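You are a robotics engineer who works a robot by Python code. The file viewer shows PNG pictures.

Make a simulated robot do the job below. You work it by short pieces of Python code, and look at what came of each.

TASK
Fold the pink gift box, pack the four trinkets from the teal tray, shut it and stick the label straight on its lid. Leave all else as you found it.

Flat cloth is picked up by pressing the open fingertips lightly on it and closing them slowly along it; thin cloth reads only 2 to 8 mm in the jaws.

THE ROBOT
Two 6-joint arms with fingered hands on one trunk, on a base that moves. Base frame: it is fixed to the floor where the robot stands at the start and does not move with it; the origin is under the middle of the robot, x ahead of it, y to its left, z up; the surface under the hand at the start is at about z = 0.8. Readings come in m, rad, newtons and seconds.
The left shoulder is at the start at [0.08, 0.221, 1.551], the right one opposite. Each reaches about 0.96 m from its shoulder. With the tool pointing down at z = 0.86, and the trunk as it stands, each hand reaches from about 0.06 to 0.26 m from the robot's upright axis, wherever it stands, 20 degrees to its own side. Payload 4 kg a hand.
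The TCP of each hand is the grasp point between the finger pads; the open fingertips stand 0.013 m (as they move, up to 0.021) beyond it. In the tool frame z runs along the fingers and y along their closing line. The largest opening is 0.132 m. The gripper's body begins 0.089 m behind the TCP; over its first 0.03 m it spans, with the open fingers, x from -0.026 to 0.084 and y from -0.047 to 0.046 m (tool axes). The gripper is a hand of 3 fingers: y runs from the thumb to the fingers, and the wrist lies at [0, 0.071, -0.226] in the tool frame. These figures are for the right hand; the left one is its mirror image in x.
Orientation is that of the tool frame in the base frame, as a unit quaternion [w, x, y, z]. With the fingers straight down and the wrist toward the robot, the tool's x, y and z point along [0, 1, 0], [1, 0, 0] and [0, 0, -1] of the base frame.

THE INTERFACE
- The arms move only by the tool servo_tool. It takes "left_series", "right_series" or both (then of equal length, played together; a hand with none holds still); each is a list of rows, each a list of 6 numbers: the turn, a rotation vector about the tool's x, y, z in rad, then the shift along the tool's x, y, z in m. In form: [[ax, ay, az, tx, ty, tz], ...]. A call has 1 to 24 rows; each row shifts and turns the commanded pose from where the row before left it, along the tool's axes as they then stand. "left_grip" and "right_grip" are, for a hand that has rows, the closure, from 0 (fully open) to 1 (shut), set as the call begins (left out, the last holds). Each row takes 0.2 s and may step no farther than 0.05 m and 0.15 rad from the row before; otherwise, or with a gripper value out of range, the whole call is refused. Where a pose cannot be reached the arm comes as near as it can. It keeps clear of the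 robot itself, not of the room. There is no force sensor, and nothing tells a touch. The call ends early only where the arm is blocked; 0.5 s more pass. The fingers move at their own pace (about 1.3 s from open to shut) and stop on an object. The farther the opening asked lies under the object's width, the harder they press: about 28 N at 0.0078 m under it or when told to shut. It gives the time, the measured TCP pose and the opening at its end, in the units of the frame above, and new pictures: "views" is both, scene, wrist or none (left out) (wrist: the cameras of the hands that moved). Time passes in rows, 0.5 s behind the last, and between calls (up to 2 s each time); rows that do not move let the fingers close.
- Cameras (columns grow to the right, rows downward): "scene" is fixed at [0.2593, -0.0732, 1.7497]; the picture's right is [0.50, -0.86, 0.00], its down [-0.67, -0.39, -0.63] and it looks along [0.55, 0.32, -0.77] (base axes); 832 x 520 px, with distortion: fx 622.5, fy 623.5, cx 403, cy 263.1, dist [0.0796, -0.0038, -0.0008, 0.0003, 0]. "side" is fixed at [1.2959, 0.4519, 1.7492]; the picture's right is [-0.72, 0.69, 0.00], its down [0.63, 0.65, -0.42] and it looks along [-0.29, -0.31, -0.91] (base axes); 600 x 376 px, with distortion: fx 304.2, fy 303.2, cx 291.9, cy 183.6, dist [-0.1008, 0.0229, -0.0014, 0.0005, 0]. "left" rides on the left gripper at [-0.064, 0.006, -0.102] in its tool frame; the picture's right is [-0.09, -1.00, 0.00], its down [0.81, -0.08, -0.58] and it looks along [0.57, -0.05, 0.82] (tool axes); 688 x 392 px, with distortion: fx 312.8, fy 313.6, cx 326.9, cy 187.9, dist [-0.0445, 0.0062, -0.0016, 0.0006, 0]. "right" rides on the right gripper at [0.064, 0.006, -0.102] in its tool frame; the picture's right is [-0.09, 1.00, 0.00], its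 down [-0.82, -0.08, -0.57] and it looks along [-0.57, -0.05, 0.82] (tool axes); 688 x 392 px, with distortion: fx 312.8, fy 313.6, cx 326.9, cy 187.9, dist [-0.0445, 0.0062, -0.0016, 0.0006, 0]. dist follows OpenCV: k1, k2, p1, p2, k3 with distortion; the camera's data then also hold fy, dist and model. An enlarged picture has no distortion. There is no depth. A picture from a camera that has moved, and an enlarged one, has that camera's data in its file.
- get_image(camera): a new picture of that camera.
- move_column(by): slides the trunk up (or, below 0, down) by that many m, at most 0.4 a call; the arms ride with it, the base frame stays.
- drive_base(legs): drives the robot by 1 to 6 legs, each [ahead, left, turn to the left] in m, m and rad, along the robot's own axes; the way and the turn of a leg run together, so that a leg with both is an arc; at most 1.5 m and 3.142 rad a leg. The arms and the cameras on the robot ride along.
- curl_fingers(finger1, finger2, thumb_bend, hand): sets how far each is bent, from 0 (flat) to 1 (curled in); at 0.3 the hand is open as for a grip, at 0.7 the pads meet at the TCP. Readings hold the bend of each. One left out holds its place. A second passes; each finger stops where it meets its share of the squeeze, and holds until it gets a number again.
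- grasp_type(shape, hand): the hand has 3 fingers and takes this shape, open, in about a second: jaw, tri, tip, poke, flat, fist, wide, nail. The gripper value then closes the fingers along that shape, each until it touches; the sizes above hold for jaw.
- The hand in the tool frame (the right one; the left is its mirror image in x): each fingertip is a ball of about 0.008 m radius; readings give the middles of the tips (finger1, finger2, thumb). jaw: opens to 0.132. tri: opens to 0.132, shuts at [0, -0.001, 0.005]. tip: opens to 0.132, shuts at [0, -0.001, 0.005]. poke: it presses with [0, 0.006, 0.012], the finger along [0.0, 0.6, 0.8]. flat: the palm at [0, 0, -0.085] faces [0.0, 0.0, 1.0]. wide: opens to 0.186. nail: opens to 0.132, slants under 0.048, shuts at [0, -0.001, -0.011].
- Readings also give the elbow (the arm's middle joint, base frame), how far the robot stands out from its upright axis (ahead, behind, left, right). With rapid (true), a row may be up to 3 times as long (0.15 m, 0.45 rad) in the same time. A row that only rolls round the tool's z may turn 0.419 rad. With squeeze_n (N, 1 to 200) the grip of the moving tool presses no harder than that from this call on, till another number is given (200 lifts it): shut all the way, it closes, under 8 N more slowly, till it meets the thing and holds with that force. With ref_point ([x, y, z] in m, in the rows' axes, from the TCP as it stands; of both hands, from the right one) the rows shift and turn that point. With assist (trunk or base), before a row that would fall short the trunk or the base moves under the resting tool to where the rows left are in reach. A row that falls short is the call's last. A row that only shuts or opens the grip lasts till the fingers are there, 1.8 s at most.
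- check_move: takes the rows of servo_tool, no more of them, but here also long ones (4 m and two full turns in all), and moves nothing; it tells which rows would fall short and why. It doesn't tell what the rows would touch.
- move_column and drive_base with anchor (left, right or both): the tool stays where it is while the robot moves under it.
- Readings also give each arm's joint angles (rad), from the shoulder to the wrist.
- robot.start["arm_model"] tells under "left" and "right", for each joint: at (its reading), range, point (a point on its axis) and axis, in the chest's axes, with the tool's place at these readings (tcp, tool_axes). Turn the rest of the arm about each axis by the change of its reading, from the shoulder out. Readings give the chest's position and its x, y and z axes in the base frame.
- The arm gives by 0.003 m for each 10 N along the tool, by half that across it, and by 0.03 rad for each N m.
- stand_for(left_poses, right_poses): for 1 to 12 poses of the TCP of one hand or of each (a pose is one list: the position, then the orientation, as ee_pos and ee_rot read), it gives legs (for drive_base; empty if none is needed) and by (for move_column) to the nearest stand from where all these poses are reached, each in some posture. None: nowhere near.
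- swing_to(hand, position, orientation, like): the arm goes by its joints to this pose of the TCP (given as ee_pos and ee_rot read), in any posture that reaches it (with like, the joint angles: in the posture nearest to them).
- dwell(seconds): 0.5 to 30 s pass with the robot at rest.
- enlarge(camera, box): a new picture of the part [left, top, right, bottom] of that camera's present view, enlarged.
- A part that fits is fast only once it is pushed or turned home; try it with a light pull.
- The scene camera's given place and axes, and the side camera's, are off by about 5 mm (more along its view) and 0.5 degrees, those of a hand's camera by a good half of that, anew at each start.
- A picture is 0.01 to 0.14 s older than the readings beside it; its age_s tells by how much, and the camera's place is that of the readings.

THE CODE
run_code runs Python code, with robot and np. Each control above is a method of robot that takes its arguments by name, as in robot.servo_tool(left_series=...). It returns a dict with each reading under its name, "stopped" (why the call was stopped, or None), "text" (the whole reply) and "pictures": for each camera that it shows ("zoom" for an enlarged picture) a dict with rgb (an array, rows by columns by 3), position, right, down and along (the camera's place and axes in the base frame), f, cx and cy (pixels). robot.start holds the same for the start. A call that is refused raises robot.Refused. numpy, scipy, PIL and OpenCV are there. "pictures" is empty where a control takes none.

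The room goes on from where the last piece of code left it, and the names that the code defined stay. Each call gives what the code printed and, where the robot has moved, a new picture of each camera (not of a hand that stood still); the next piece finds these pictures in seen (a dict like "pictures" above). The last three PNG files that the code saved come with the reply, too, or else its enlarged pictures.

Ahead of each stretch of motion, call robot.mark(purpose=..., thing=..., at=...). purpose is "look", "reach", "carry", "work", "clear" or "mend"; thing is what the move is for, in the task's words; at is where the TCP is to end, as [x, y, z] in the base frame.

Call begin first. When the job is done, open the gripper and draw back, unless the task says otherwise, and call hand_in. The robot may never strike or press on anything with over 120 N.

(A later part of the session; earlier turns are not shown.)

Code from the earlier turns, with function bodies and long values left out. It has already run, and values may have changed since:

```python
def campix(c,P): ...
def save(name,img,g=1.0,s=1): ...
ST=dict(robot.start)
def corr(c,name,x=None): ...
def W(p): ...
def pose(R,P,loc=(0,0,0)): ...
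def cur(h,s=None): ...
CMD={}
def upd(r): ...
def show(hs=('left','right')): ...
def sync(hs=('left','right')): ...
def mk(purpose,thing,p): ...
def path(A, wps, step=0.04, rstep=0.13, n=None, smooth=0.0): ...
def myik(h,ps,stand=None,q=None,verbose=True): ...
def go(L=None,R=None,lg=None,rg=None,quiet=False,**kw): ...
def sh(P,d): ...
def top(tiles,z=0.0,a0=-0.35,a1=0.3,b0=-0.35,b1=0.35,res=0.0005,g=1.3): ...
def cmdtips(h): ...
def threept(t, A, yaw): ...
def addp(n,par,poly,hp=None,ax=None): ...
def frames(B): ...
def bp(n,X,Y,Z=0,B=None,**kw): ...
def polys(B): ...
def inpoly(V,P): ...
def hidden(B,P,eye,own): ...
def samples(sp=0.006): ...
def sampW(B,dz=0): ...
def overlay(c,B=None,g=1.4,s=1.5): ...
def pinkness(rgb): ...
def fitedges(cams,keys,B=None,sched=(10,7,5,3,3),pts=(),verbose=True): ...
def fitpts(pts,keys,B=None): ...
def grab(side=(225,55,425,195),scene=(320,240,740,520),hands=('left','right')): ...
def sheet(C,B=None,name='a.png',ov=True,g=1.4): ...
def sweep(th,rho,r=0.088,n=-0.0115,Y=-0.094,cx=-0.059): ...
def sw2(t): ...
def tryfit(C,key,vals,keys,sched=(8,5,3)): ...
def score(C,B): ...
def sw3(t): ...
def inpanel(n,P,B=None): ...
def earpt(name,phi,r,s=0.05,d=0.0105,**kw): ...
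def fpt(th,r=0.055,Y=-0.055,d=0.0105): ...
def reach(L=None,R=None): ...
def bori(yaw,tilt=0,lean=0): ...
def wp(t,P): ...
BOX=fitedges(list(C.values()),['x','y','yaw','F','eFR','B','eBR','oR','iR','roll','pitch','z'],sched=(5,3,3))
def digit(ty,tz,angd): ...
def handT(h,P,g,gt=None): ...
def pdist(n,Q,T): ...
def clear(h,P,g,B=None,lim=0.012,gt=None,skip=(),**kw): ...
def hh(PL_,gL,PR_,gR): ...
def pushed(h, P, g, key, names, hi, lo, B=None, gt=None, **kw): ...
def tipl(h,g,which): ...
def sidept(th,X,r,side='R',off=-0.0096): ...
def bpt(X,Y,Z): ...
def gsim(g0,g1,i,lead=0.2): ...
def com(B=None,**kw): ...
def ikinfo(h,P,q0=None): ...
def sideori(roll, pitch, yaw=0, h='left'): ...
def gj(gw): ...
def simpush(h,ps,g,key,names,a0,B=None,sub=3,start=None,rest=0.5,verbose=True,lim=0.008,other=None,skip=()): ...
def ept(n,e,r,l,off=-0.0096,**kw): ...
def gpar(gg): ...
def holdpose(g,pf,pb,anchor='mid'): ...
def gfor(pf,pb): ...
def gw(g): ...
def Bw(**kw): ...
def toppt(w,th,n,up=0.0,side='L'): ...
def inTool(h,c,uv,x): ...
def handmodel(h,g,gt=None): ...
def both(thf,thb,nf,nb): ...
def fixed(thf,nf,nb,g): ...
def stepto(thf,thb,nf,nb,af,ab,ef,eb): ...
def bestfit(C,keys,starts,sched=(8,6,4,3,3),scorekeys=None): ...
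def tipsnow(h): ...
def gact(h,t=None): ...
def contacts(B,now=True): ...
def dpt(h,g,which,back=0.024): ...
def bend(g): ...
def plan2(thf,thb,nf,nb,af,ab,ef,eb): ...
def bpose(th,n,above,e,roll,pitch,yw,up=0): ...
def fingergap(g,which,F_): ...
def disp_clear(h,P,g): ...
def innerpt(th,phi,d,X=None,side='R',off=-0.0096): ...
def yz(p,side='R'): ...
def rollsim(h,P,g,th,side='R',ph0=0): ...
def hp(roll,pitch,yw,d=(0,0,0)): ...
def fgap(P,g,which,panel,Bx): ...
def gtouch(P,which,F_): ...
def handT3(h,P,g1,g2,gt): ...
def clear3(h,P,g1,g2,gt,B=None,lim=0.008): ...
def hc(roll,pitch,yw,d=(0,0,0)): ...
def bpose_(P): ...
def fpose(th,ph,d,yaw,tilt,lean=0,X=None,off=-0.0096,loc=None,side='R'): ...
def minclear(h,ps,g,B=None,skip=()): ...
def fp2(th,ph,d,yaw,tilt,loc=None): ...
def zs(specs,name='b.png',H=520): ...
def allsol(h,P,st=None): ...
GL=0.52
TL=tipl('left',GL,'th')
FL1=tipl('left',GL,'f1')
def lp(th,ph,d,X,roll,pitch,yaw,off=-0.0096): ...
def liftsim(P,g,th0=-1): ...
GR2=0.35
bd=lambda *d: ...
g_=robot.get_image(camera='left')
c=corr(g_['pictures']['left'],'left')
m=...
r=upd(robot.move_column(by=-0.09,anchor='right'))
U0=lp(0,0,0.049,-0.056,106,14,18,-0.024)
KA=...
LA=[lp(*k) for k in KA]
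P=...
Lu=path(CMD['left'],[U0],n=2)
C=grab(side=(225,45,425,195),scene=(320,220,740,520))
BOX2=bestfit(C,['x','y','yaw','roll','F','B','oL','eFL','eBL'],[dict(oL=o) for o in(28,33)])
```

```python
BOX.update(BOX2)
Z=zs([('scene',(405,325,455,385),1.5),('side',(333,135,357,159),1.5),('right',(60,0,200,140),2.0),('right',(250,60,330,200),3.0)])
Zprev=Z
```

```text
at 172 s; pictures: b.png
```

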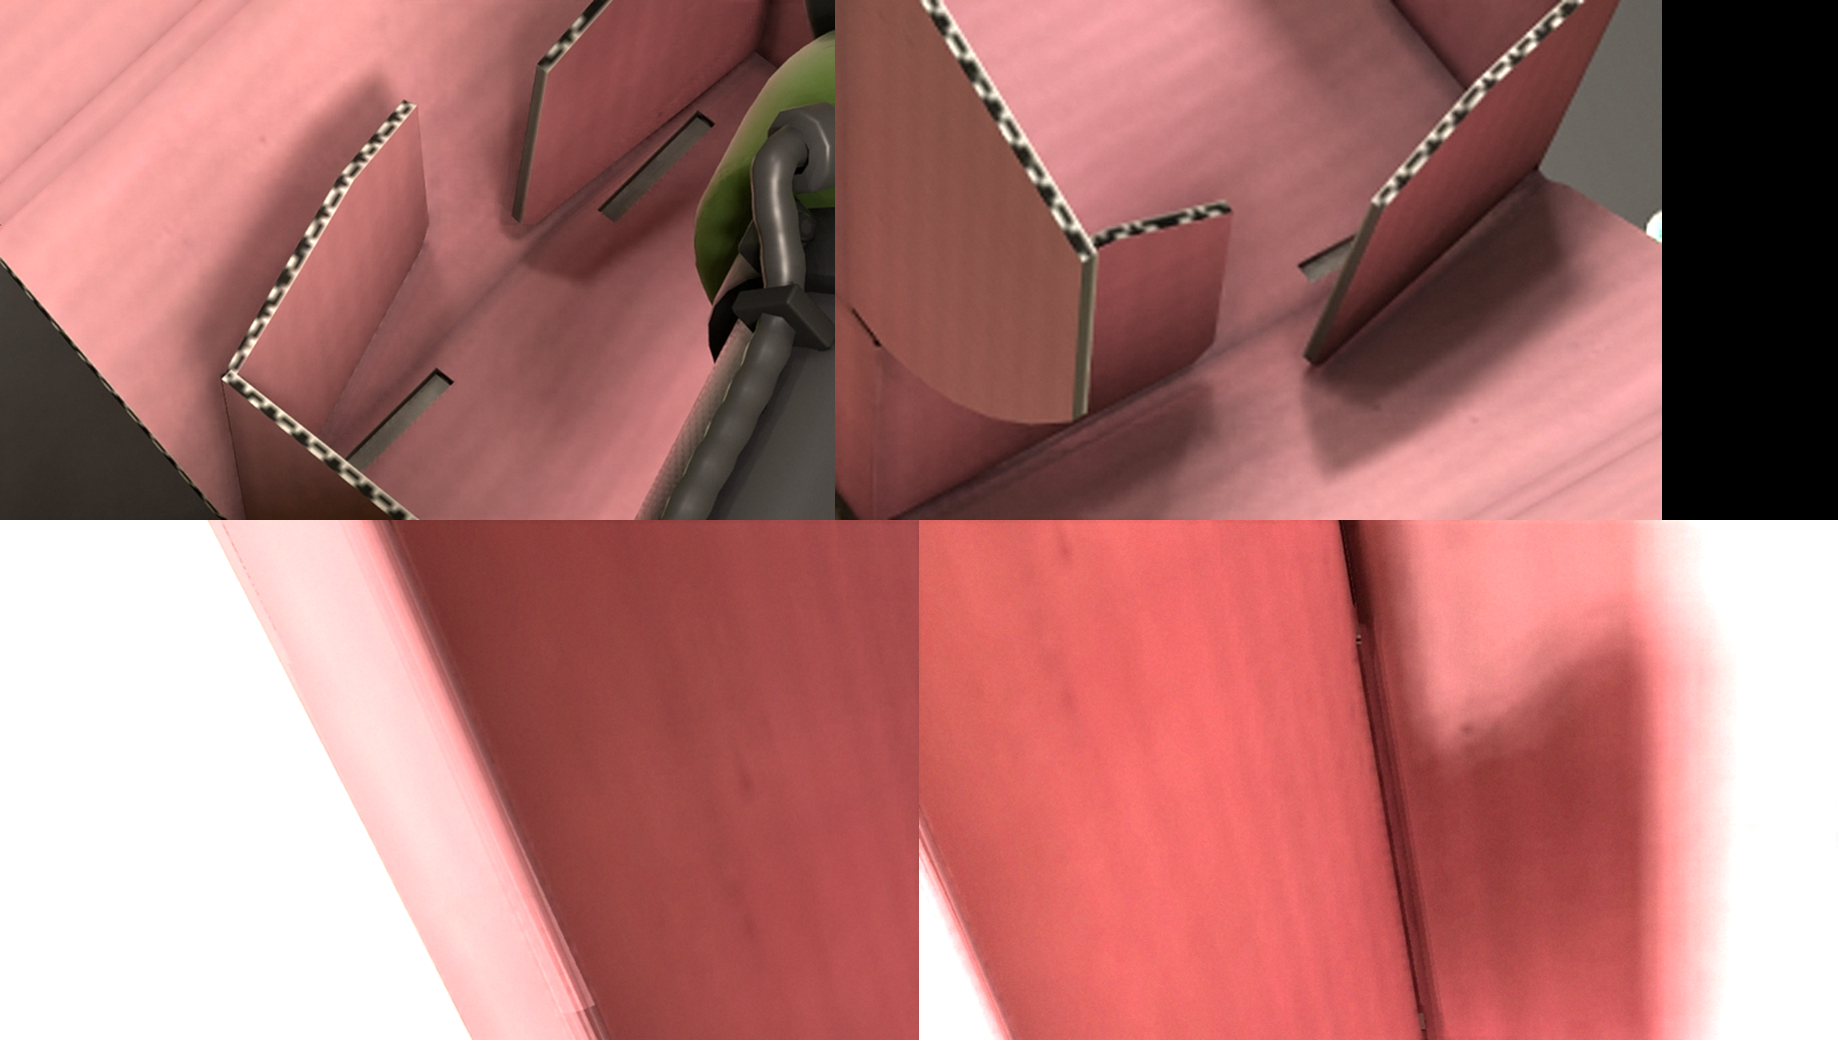

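```python
P=lp(39,0,0.0525,-0.049,134,22,12)
mk('work','left side wall of the gift box',P[0])
go([P])
C=grab(side=(225,45,425,195),scene=(320,220,740,520))
BOX2=bestfit(C,['x','y','yaw','roll','F','B','oL','sL','eFL','eBL'],[dict(oL=40,eFL=e) for e in(74,78)])
Z=zs([('scene',(405,325,455,385),1.5),('side',(333,135,357,159),1.5),('right',(60,0,200,140),2.0),('right',(250,60,330,200),3.0)])
```

```text
NOTE ["left joints allow a turn about the tool's z of: [0.698, -0.873]"]
left [-0.2033  0.2303  0.0515] yaw,tilt,lean [135.8 -60.1  42. ] gap 0.0624  err(mm) [ 0.4 -0.7  0.1] rot [-0.3 -0.1  0. ]
   tips [[-0.2251, 0.2302, 0.0164], [-0.2375, 0.2172, 0.0323], [-0.1705, 0.2296, 0.0762]] q [ 0.817 -0.209  1.421  1.726 -1.527  1.943]
t 172.6 stand [-0.605 -0.     0.62   0.565] stopped None
{'x': -0.0731, 'y': 0.0179, 'yaw': 12.7, 'roll': -0.5, 'F': 84.7, 'B': 83.8, 'oL': 35.3, 'sL': 12.1, 'eFL': 75.6, 'eBL': 85.4} n [689, 629, 194, 158] med 0.73
at 173 s; pictures: scene, left, side, b.png
```

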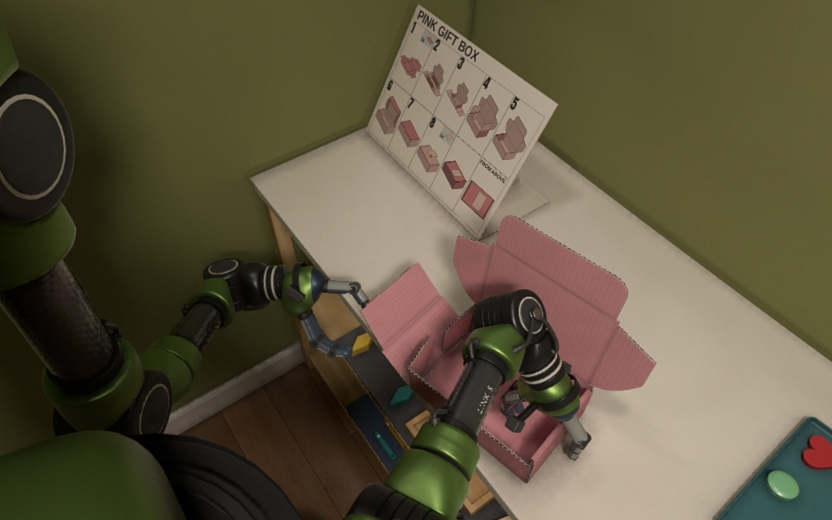

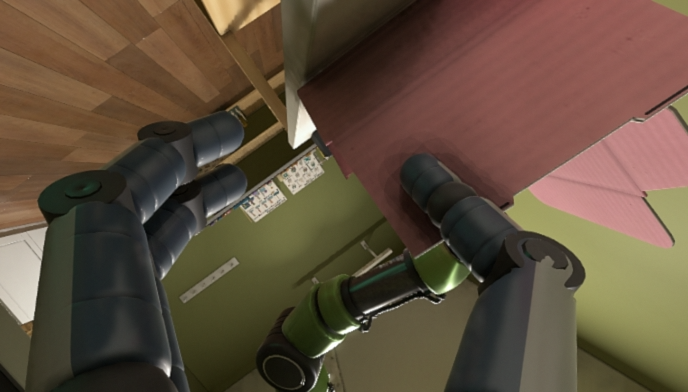

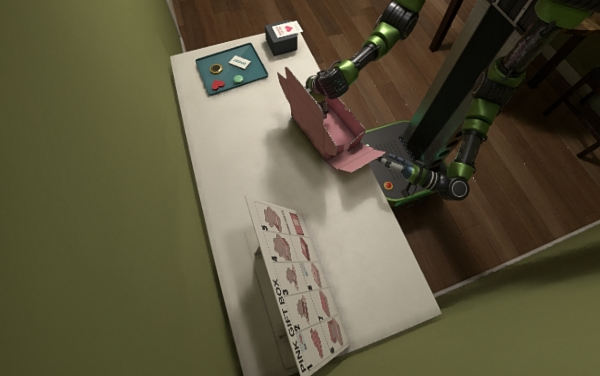

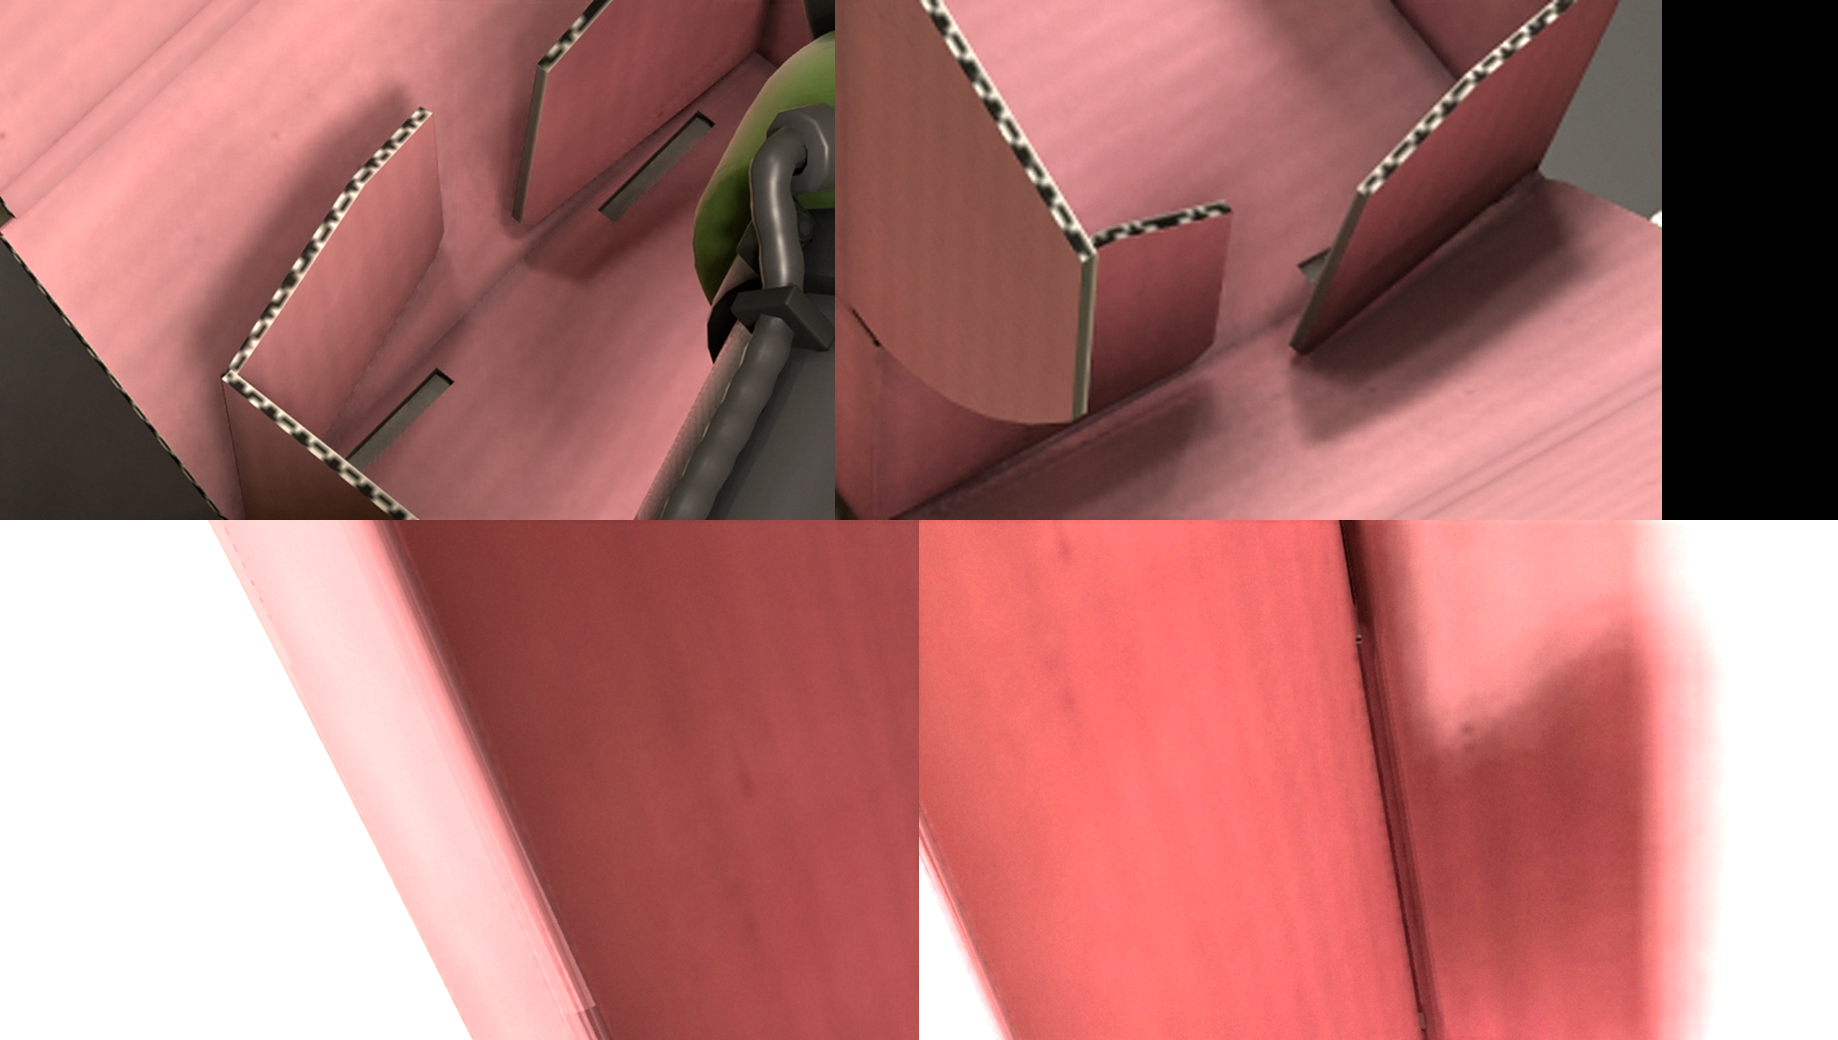

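```python
BOX.update(BOX2); BOX.update(roll=0,sL=0,oL=40)
KB=[(50,0,0.054,-0.045,144,26,10),(62,0,0.055,-0.039,155,30,7),(74,0,0.056,-0.034,165,34,4),(86,0,0.056,-0.030,173,37,2),(90.5,16,0.056,-0.027,178,41,0),(90.5,34,0.056,-0.025,180,46,0),(90.5,52,0.056,-0.025,180,51,0),
    (90.5,70,0.056,-0.025,180,57,0),(90.5,87,0.056,-0.025,180,65,0),(90.5,104,0.055,-0.025,180,73,0),(90,120,0.055,-0.025,180,81,0),(90,134,0.056,-0.025,180,87,0),(90,145,0.059,-0.025,180,90,0)]
LB=[lp(*k) for k in KB]
for k,P in zip(KB,LB):
    Bx=Bw(oL=k[0],sL=k[1]/2,iL=k[1]/2,eFL=90 if k[0]>70 else 82,eBL=90)
    print(k[:3],bpose_(P)[0],'th',yz(P[0]+P[1]@TL,'L'),'f',yz(P[0]+P[1]@FL1,'L'),clear('left',P,GL,Bx,lim=0.014),hh(P,GL,cur('right'),GR2))
LBp=path(CMD['left'],LB,step=0.03,rstep=0.14); print(len(LBp),reach(LBp)); Q=myik('left',LBp)
```

```text
(50, 0, 0.054) [-0.0717, 0.2258, 0.0705] th [-0.0947  0.0984] f [-0.1184  0.0332] {'iL': 'thtip 0.0'} thtip/wrist 194
(62, 0, 0.055) [-0.0587, 0.2096, 0.0869] th [-0.0725  0.1168] f [-0.1075  0.0488] {'iL': 'thtip 0.0'} thtip/wrist 164
(74, 0, 0.056) [-0.0463, 0.1887, 0.0999] th [-0.0468  0.1302] f [-0.0903  0.0628] {'iL': 'thtip 0.0'} thdist/wrist 135
(86, 0, 0.056) [-0.0359, 0.1633, 0.1073] th [-0.0185  0.1371] f [-0.0666  0.0717] {'iL': 'thtip -0.0'} thmid/wrist 106
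(90.5, 16, 0.056) [-0.0284, 0.1382, 0.1101] th [0.009  0.1382] f [-0.0432  0.0766] {'iL': 'thtip 0.0'} thmid/wrist 79
(90.5, 34, 0.056) [-0.025, 0.1225, 0.1076] th [0.027  0.1329] f [-0.0301  0.0764] {'iL': 'thtip -0.0'} thmid/wrist 65
(90.5, 52, 0.056) [-0.025, 0.1091, 0.1] th [0.0425 0.1225] f [-0.0193  0.0712] {'eFL': 'f2tip 13.4', 'oL': 'f1tip 11.1', 'sL': 'f1tip 11.9', 'iL': 'thtip 0.0'} thprox/wrist 51
(90.5, 70, 0.056) [-0.025, 0.0996, 0.0891] th [0.0542 0.1079] f [-0.0127  0.0633] {'eFL': 'f1tip 6.8', 'oL': 'f1tip 4.4', 'sL': 'f1tip 9.9', 'iL': 'thtip -0.0'} thprox/wrist 45
(90.5, 87, 0.056) [-0.025, 0.0954, 0.078] th [0.0606 0.0916] f [-0.0118  0.0567] {'eFL': 'f2tip 5.9', 'oL': 'f2tip 3.4', 'iL': 'thtip -0.0'} thprox/wrist 46
(90.5, 104, 0.055) [-0.025, 0.0964, 0.0663] th [0.0611 0.0744] f [-0.0154  0.0499] {'eFL': 'f2tip 9.5', 'oL': 'f2tip 7.0', 'iL': 'thtip -0.0'} palm/wrist 43
(90, 120, 0.055) [-0.025, 0.1008, 0.0567] th [0.0575 0.0591] f [-0.0217  0.0455] {'oL': 'f1tip 12.8', 'iL': 'thtip -0.0'} palm/wrist 34
(90, 134, 0.056) [-0.025, 0.1061, 0.0475] th [0.0522 0.0457] f [-0.0279  0.0405] {'iL': 'thtip 0.0'} wrist/wrist 31
(90, 145, 0.059) [-0.025, 0.1111, 0.0384] th [0.0471 0.0344] f [-0.0332  0.0334] {'iL': 'thtip -0.0'} wrist/wrist 30
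13 every row is in reach
left 13 rows; ik err 0.0000 margin,row,joint (np.float64(0.3), 5, 4) max dq 0.15 q end [-0.09  0.03  1.7   0.66 -1.51  1.9 ]
at 173 s; pictures: scene, side
```

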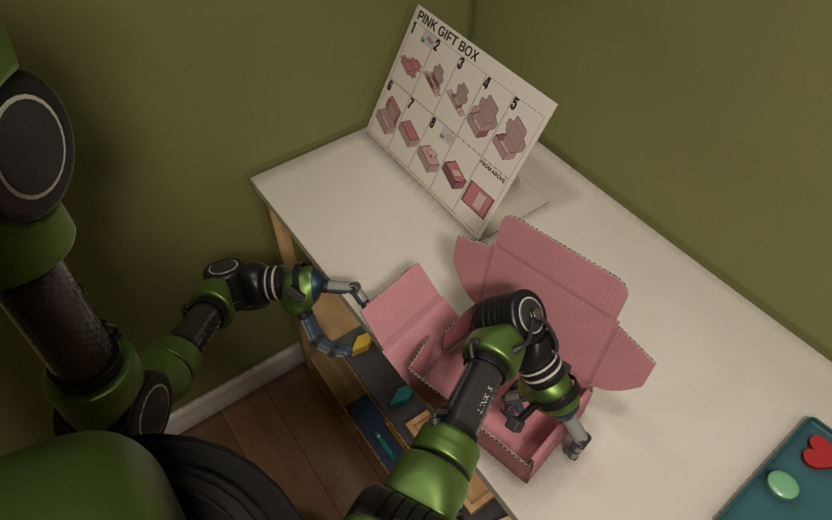

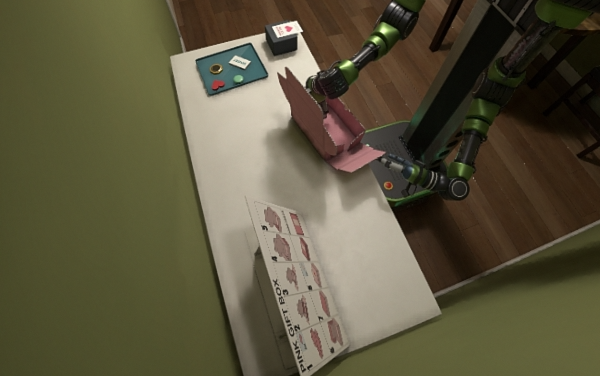

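```python
mk('work','left side wall of the gift box',LB[-1][0])
go(LBp); show(['right']); print(ST['left_fingertips'])
C=grab(side=(225,45,425,195),scene=(320,220,740,520))
BOX2=bestfit(C,['x','y','yaw','F','B','oL','iL'],[dict(oL=89,sL=s,iL=i,eFL=90,eBL=90) for s,i in((75,68),(90,52))])
sheet(C,BOX2)
```

```text
NOTE ["left joints allow a turn about the tool's z of: [0.698, -0.873]"]
left [-0.1232  0.118   0.0385] yaw,tilt,lean [102.5  -0.2   0.1] gap 0.0642  err(mm) [-1.3 -2.7 -0.4] rot [-0.3  0.  -0.3]
   tips [[-0.12, 0.1602, 0.0325], [-0.1433, 0.1538, 0.0335], [-0.1144, 0.0768, 0.0348]] q [-0.086  0.019  1.717  0.668 -1.51   1.902]
t 175.9 stand [-0.603 -0.001  0.619  0.451] stopped None
right [-0.0534 -0.0743  0.0198] yaw,tilt,lean [103.   -5.8  -0.1] gap 0.0859  err(mm) [3.2 0.6 7.1] rot [1.2 0.1 0.4]
   tips [[-0.0762, -0.0272, 0.0091], [-0.0531, -0.0234, 0.0097], [-0.0422, -0.1252, 0.0216]] q [-0.485  0.353  1.201 -0.78  -1.744 -1.372]
t 175.9 stand [-0.603 -0.001  0.619  0.451] stopped None
[[-0.0122, 0.0405, 0.0058], [0.0119, 0.0393, 0.0049], [0.0003, -0.0421, 0.0039]]
{'x': -0.0736, 'y': 0.0186, 'yaw': 12.8, 'F': 85.7, 'B': 84.1, 'oL': 86.9, 'iL': 65.1} n [564, 568, 159, 153] med 0.78
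at 176 s; pictures: scene, left, side, a.png
```

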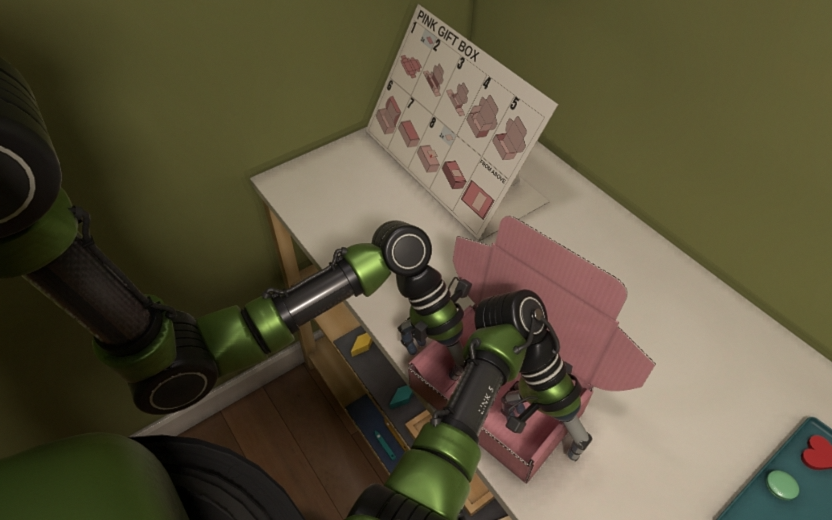

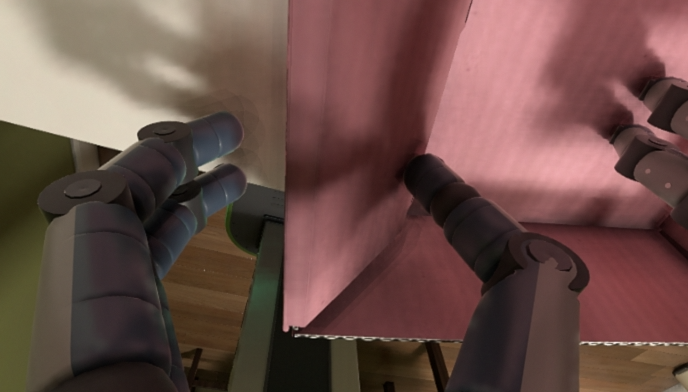

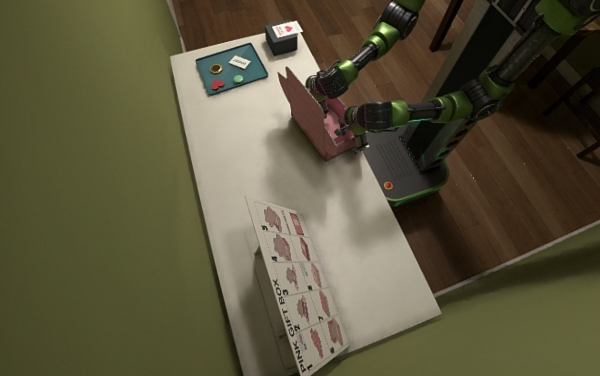

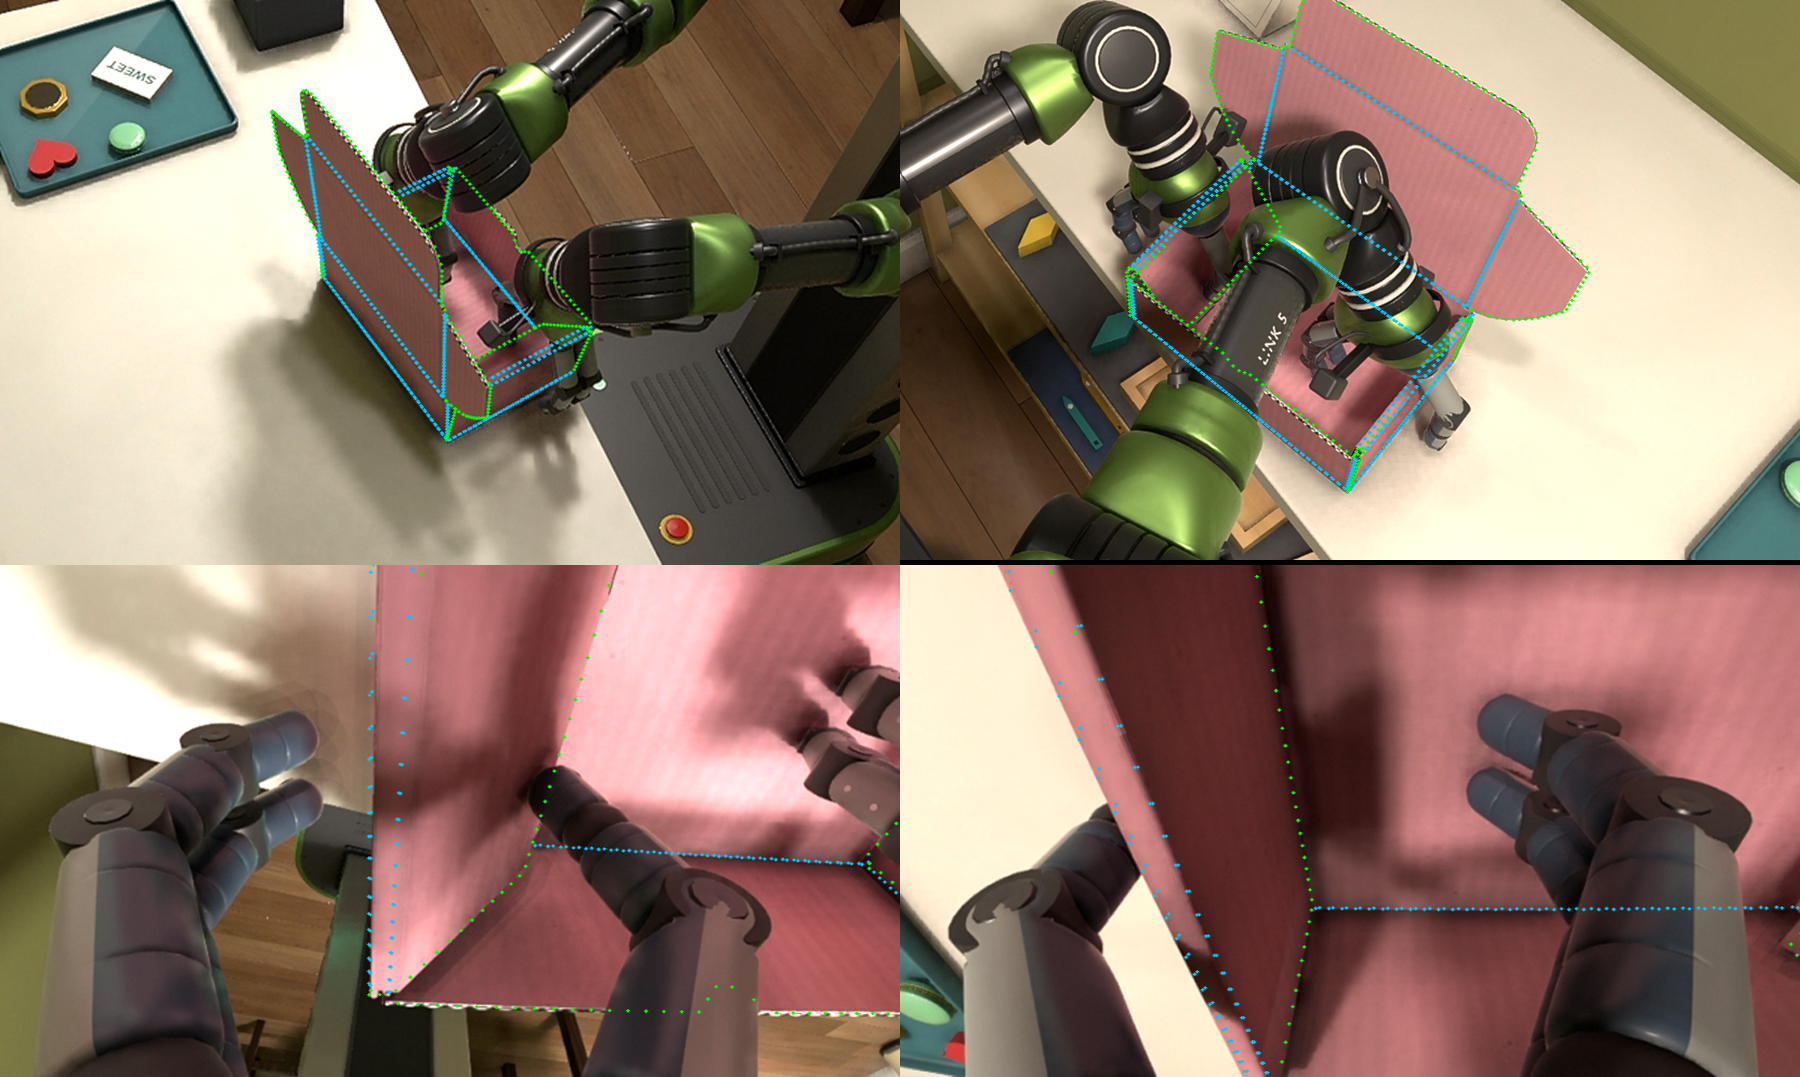

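```python
BOX.update(BOX2)
Pp=pose(bori(90,-8),bpt(-0.022,0.1145+0.002-0.0412,0.0232),TL)
print(bpose_(Pp),'th',yz(Pp[0]+Pp[1]@TL,'L'),'f',yz(Pp[0]+Pp[1]@FL1,'L'),clear('left',Pp,GL,Bw(sL=80,iL=72),lim=0.012))
mk('work','left inner wall of the gift box',Pp[0])
go(path(CMD['left'],[Pp],n=2))
r=upd(robot.curl_fingers(finger1=0.70,finger2=0.70,thumb_bend=0.72,hand='left'))
print(r['left_bend'],r['left_fingertips']); print([l for l in r['text'].split('\n') if l.split(':')[0] not in robot.start]); show()
C=grab(side=(225,45,425,195),scene=(320,220,740,520))
BOX2=bestfit(C,['x','y','yaw','F','B','oL','iL'],[dict(oL=89,sL=90,iL=i) for i in(65,75,88)])
sheet(C,BOX2)
```

```text
([-0.022, 0.1161, 0.0215], [90.0, -8.0, 0.0]) th [0.0422 0.0232] f [-0.0372  0.011 ] {'iL': 'thtip -2.3', 'table': 'f1tip 5.5'}
NOTE ["left joints allow a turn about the tool's z of: [0.873, -1.047]"]
left [-0.1204  0.1265  0.0213] yaw,tilt,lean [102.8  -8.4  -0.1] gap 0.0633  err(mm) [ 0.5 -0.5 -0.7] rot [-0.4 -0.2 -0.1]
   tips [[-0.1172, 0.1674, 0.0097], [-0.1404, 0.1611, 0.0107], [-0.1117, 0.0862, 0.0233]] q [ 0.01   0.     1.653  0.826 -1.471  1.772]
t 177.0 stand [-0.603 -0.001  0.619  0.565] stopped None
[0.69, 0.69, 0.6] [[-0.0121, 0.009, 0.0061], [0.012, 0.0082, 0.0055], [-0.0001, -0.0279, 0.0046]]
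[]
left [-0.1215  0.1298  0.0213] yaw,tilt,lean [102.9  -8.2   0.1] gap 0.0234  err(mm) [-0.6  2.9 -0.7] rot [-0.2  0.   0. ]
   tips [[-0.1115, 0.1404, 0.014], [-0.1349, 0.1343, 0.0147], [-0.1151, 0.1023, 0.0207]] q [ 0.012  0.     1.653  0.822 -1.471  1.77 ]
right [-0.0545 -0.0705  0.0189] yaw,tilt,lean [102.9  -5.6  -0.1] gap 0.0863  err(mm) [2.1 4.5 6.2] rot [1.4 0.2 0.2]
   tips [[-0.0781, -0.0213, 0.0095], [-0.0538, -0.0194, 0.0082], [-0.0435, -0.1214, 0.0206]] q [-0.485  0.353  1.201 -0.777 -1.745 -1.368]
t 178.5 stand [-0.604  0.001  0.621  0.565] stopped None
{'x': -0.0737, 'y': 0.0186, 'yaw': 12.9, 'F': 86.0, 'B': 84.2, 'oL': 86.5, 'iL': 64.5} n [590, 607, 241, 151] med 0.82
at 179 s; pictures: scene, left, side, a.png
```

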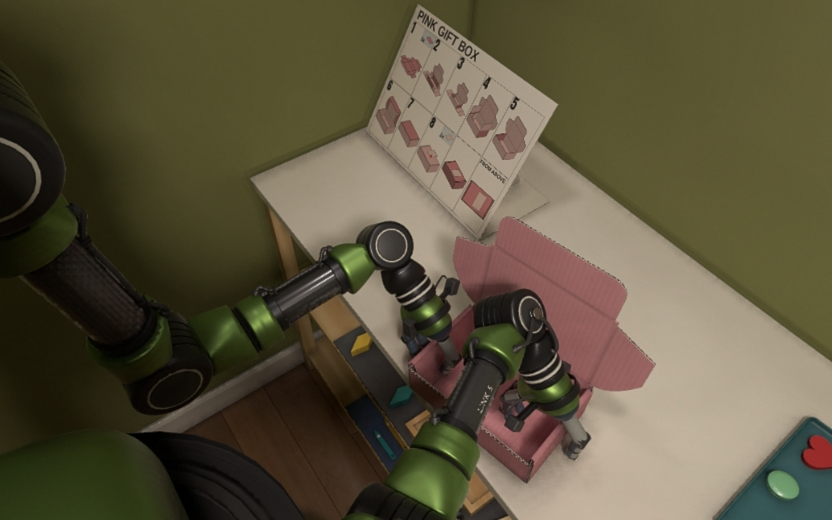

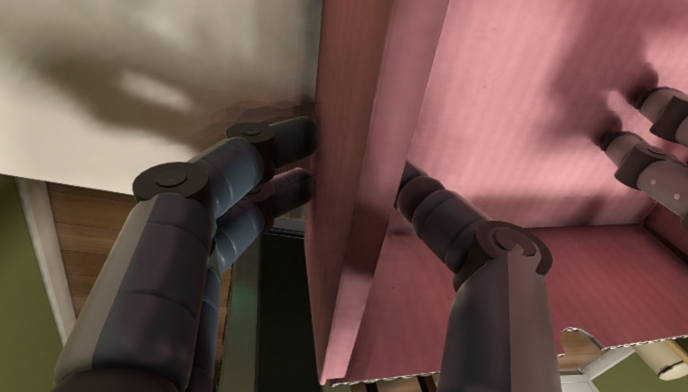

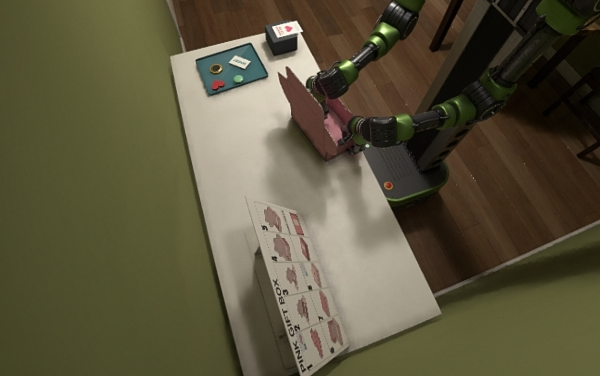

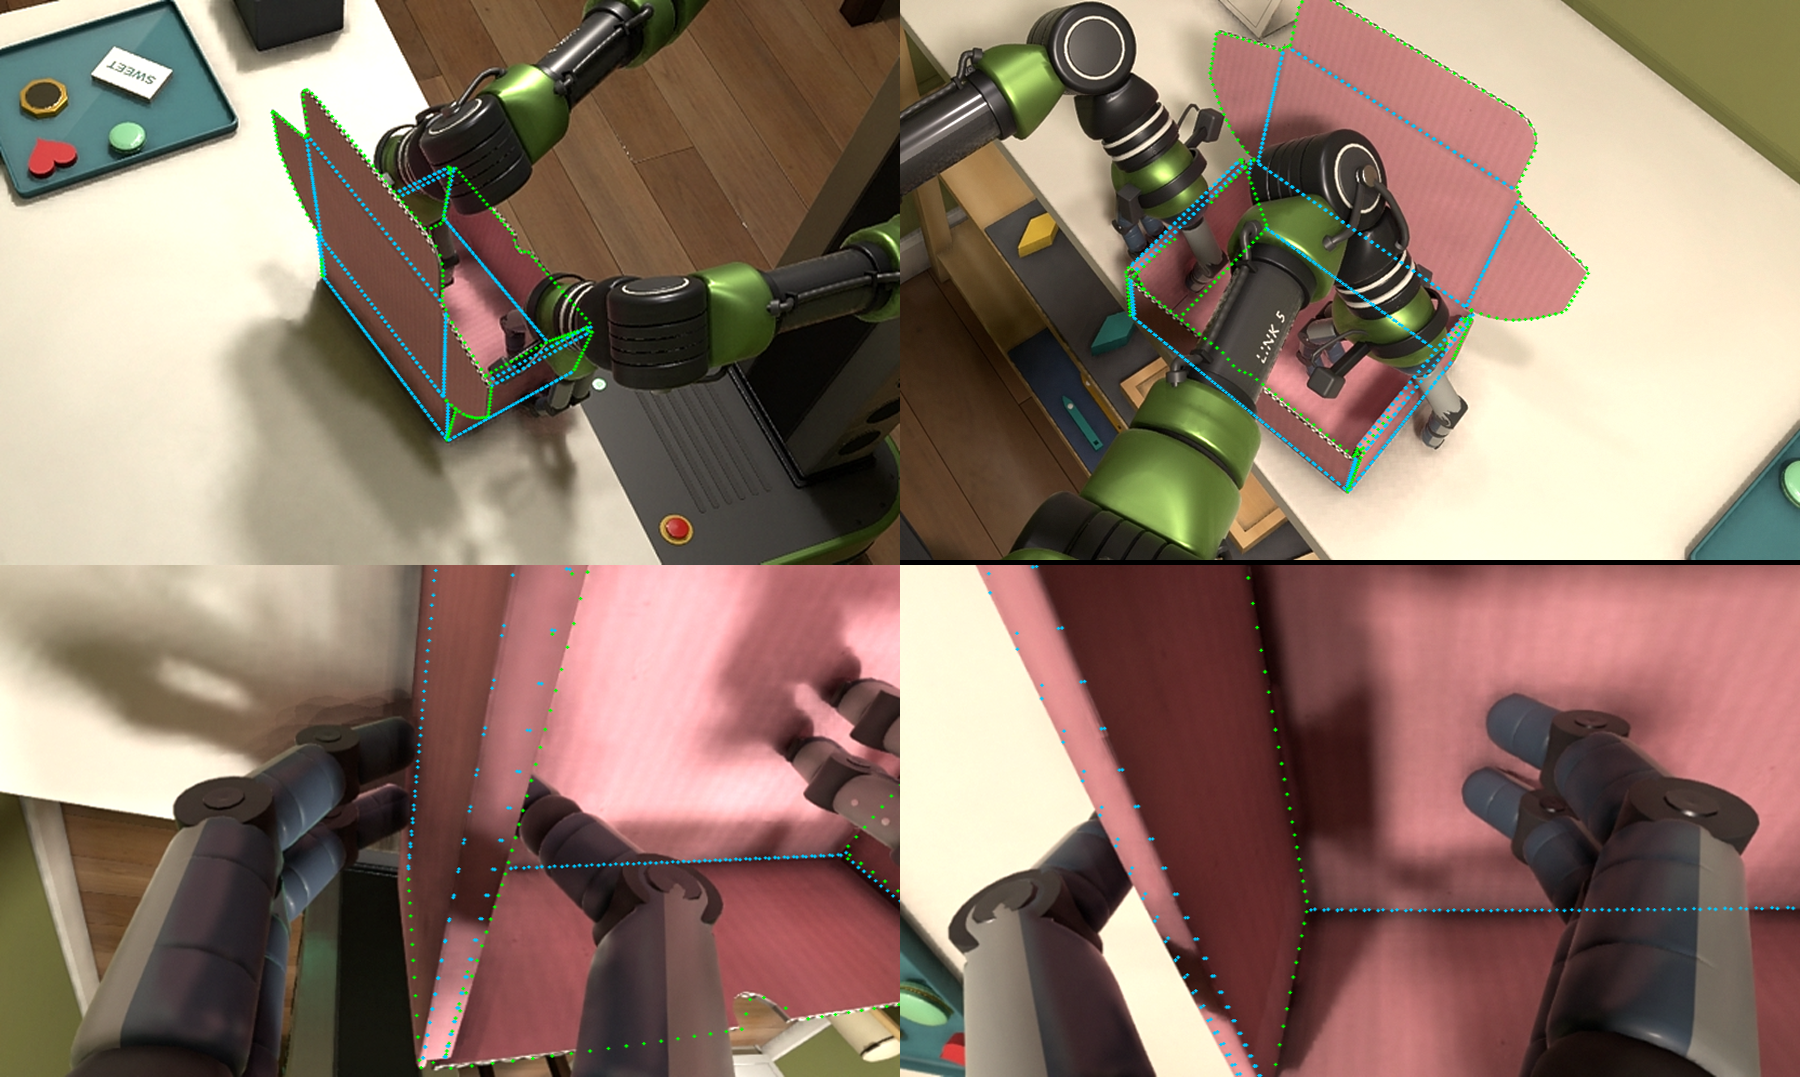

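```python
BOX.update(BOX2)
P0=CMD['left']; P1=sh(P0,bd(0,0.003,-0.002))
mk('work','left inner wall of the gift box',P1[0])
r=go([P1]+[P1],None,lg=1.0,squeeze_n=200)
print(r['left_bend'],r['left_fingertips']); show(['right'])
C=grab(side=(225,45,425,195),scene=(320,220,740,520))
BOX2=bestfit(C,['x','y','yaw','F','B','oL','iL'],[dict(oL=89,sL=90,iL=i) for i in(65,75,88)])
sheet(C,BOX2)
Z=zs([('scene',(400,330,470,400),1.8),('side',(330,125,365,155),1.8)])
```

```text
NOTE ["left joints allow a turn about the tool's z of: [0.873, -1.047]"]
left [-0.1203  0.1301  0.0183] yaw,tilt,lean [102.9  -8.1   0.1] gap 0.0116  err(mm) [ 1.2  0.2 -1.7] rot [-0.1  0.1  0. ]
   tips [[-0.1089, 0.1364, 0.0136], [-0.1322, 0.1307, 0.0143], [-0.1171, 0.1144, 0.0196]] q [ 0.014  0.     1.646  0.82  -1.47   1.763]
t 179.3 stand [-0.604  0.     0.62   0.451] stopped None
[0.72, 0.72, 0.63] [[-0.0125, 0.0043, 0.0041], [0.0115, 0.0038, 0.0035], [0.0004, -0.016, 0.001]]
right [-0.0543 -0.0709  0.0189] yaw,tilt,lean [102.8  -5.6  -0.1] gap 0.0861  err(mm) [2.3 4.1 6.2] rot [1.4 0.2 0.1]
   tips [[-0.0768, -0.0242, 0.0097], [-0.0535, -0.0199, 0.0082], [-0.0434, -0.1218, 0.0206]] q [-0.487  0.353  1.201 -0.775 -1.745 -1.367]
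t 179.3 stand [-0.604  0.     0.62   0.451] stopped None
{'x': -0.0729, 'y': 0.0158, 'yaw': 13.1, 'F': 85.0, 'B': 83.7, 'oL': 87.9, 'iL': 89.4} n [580, 660, 207, 161] med 0.87
at 179 s; pictures: scene, left, side, a.png, b.png
```

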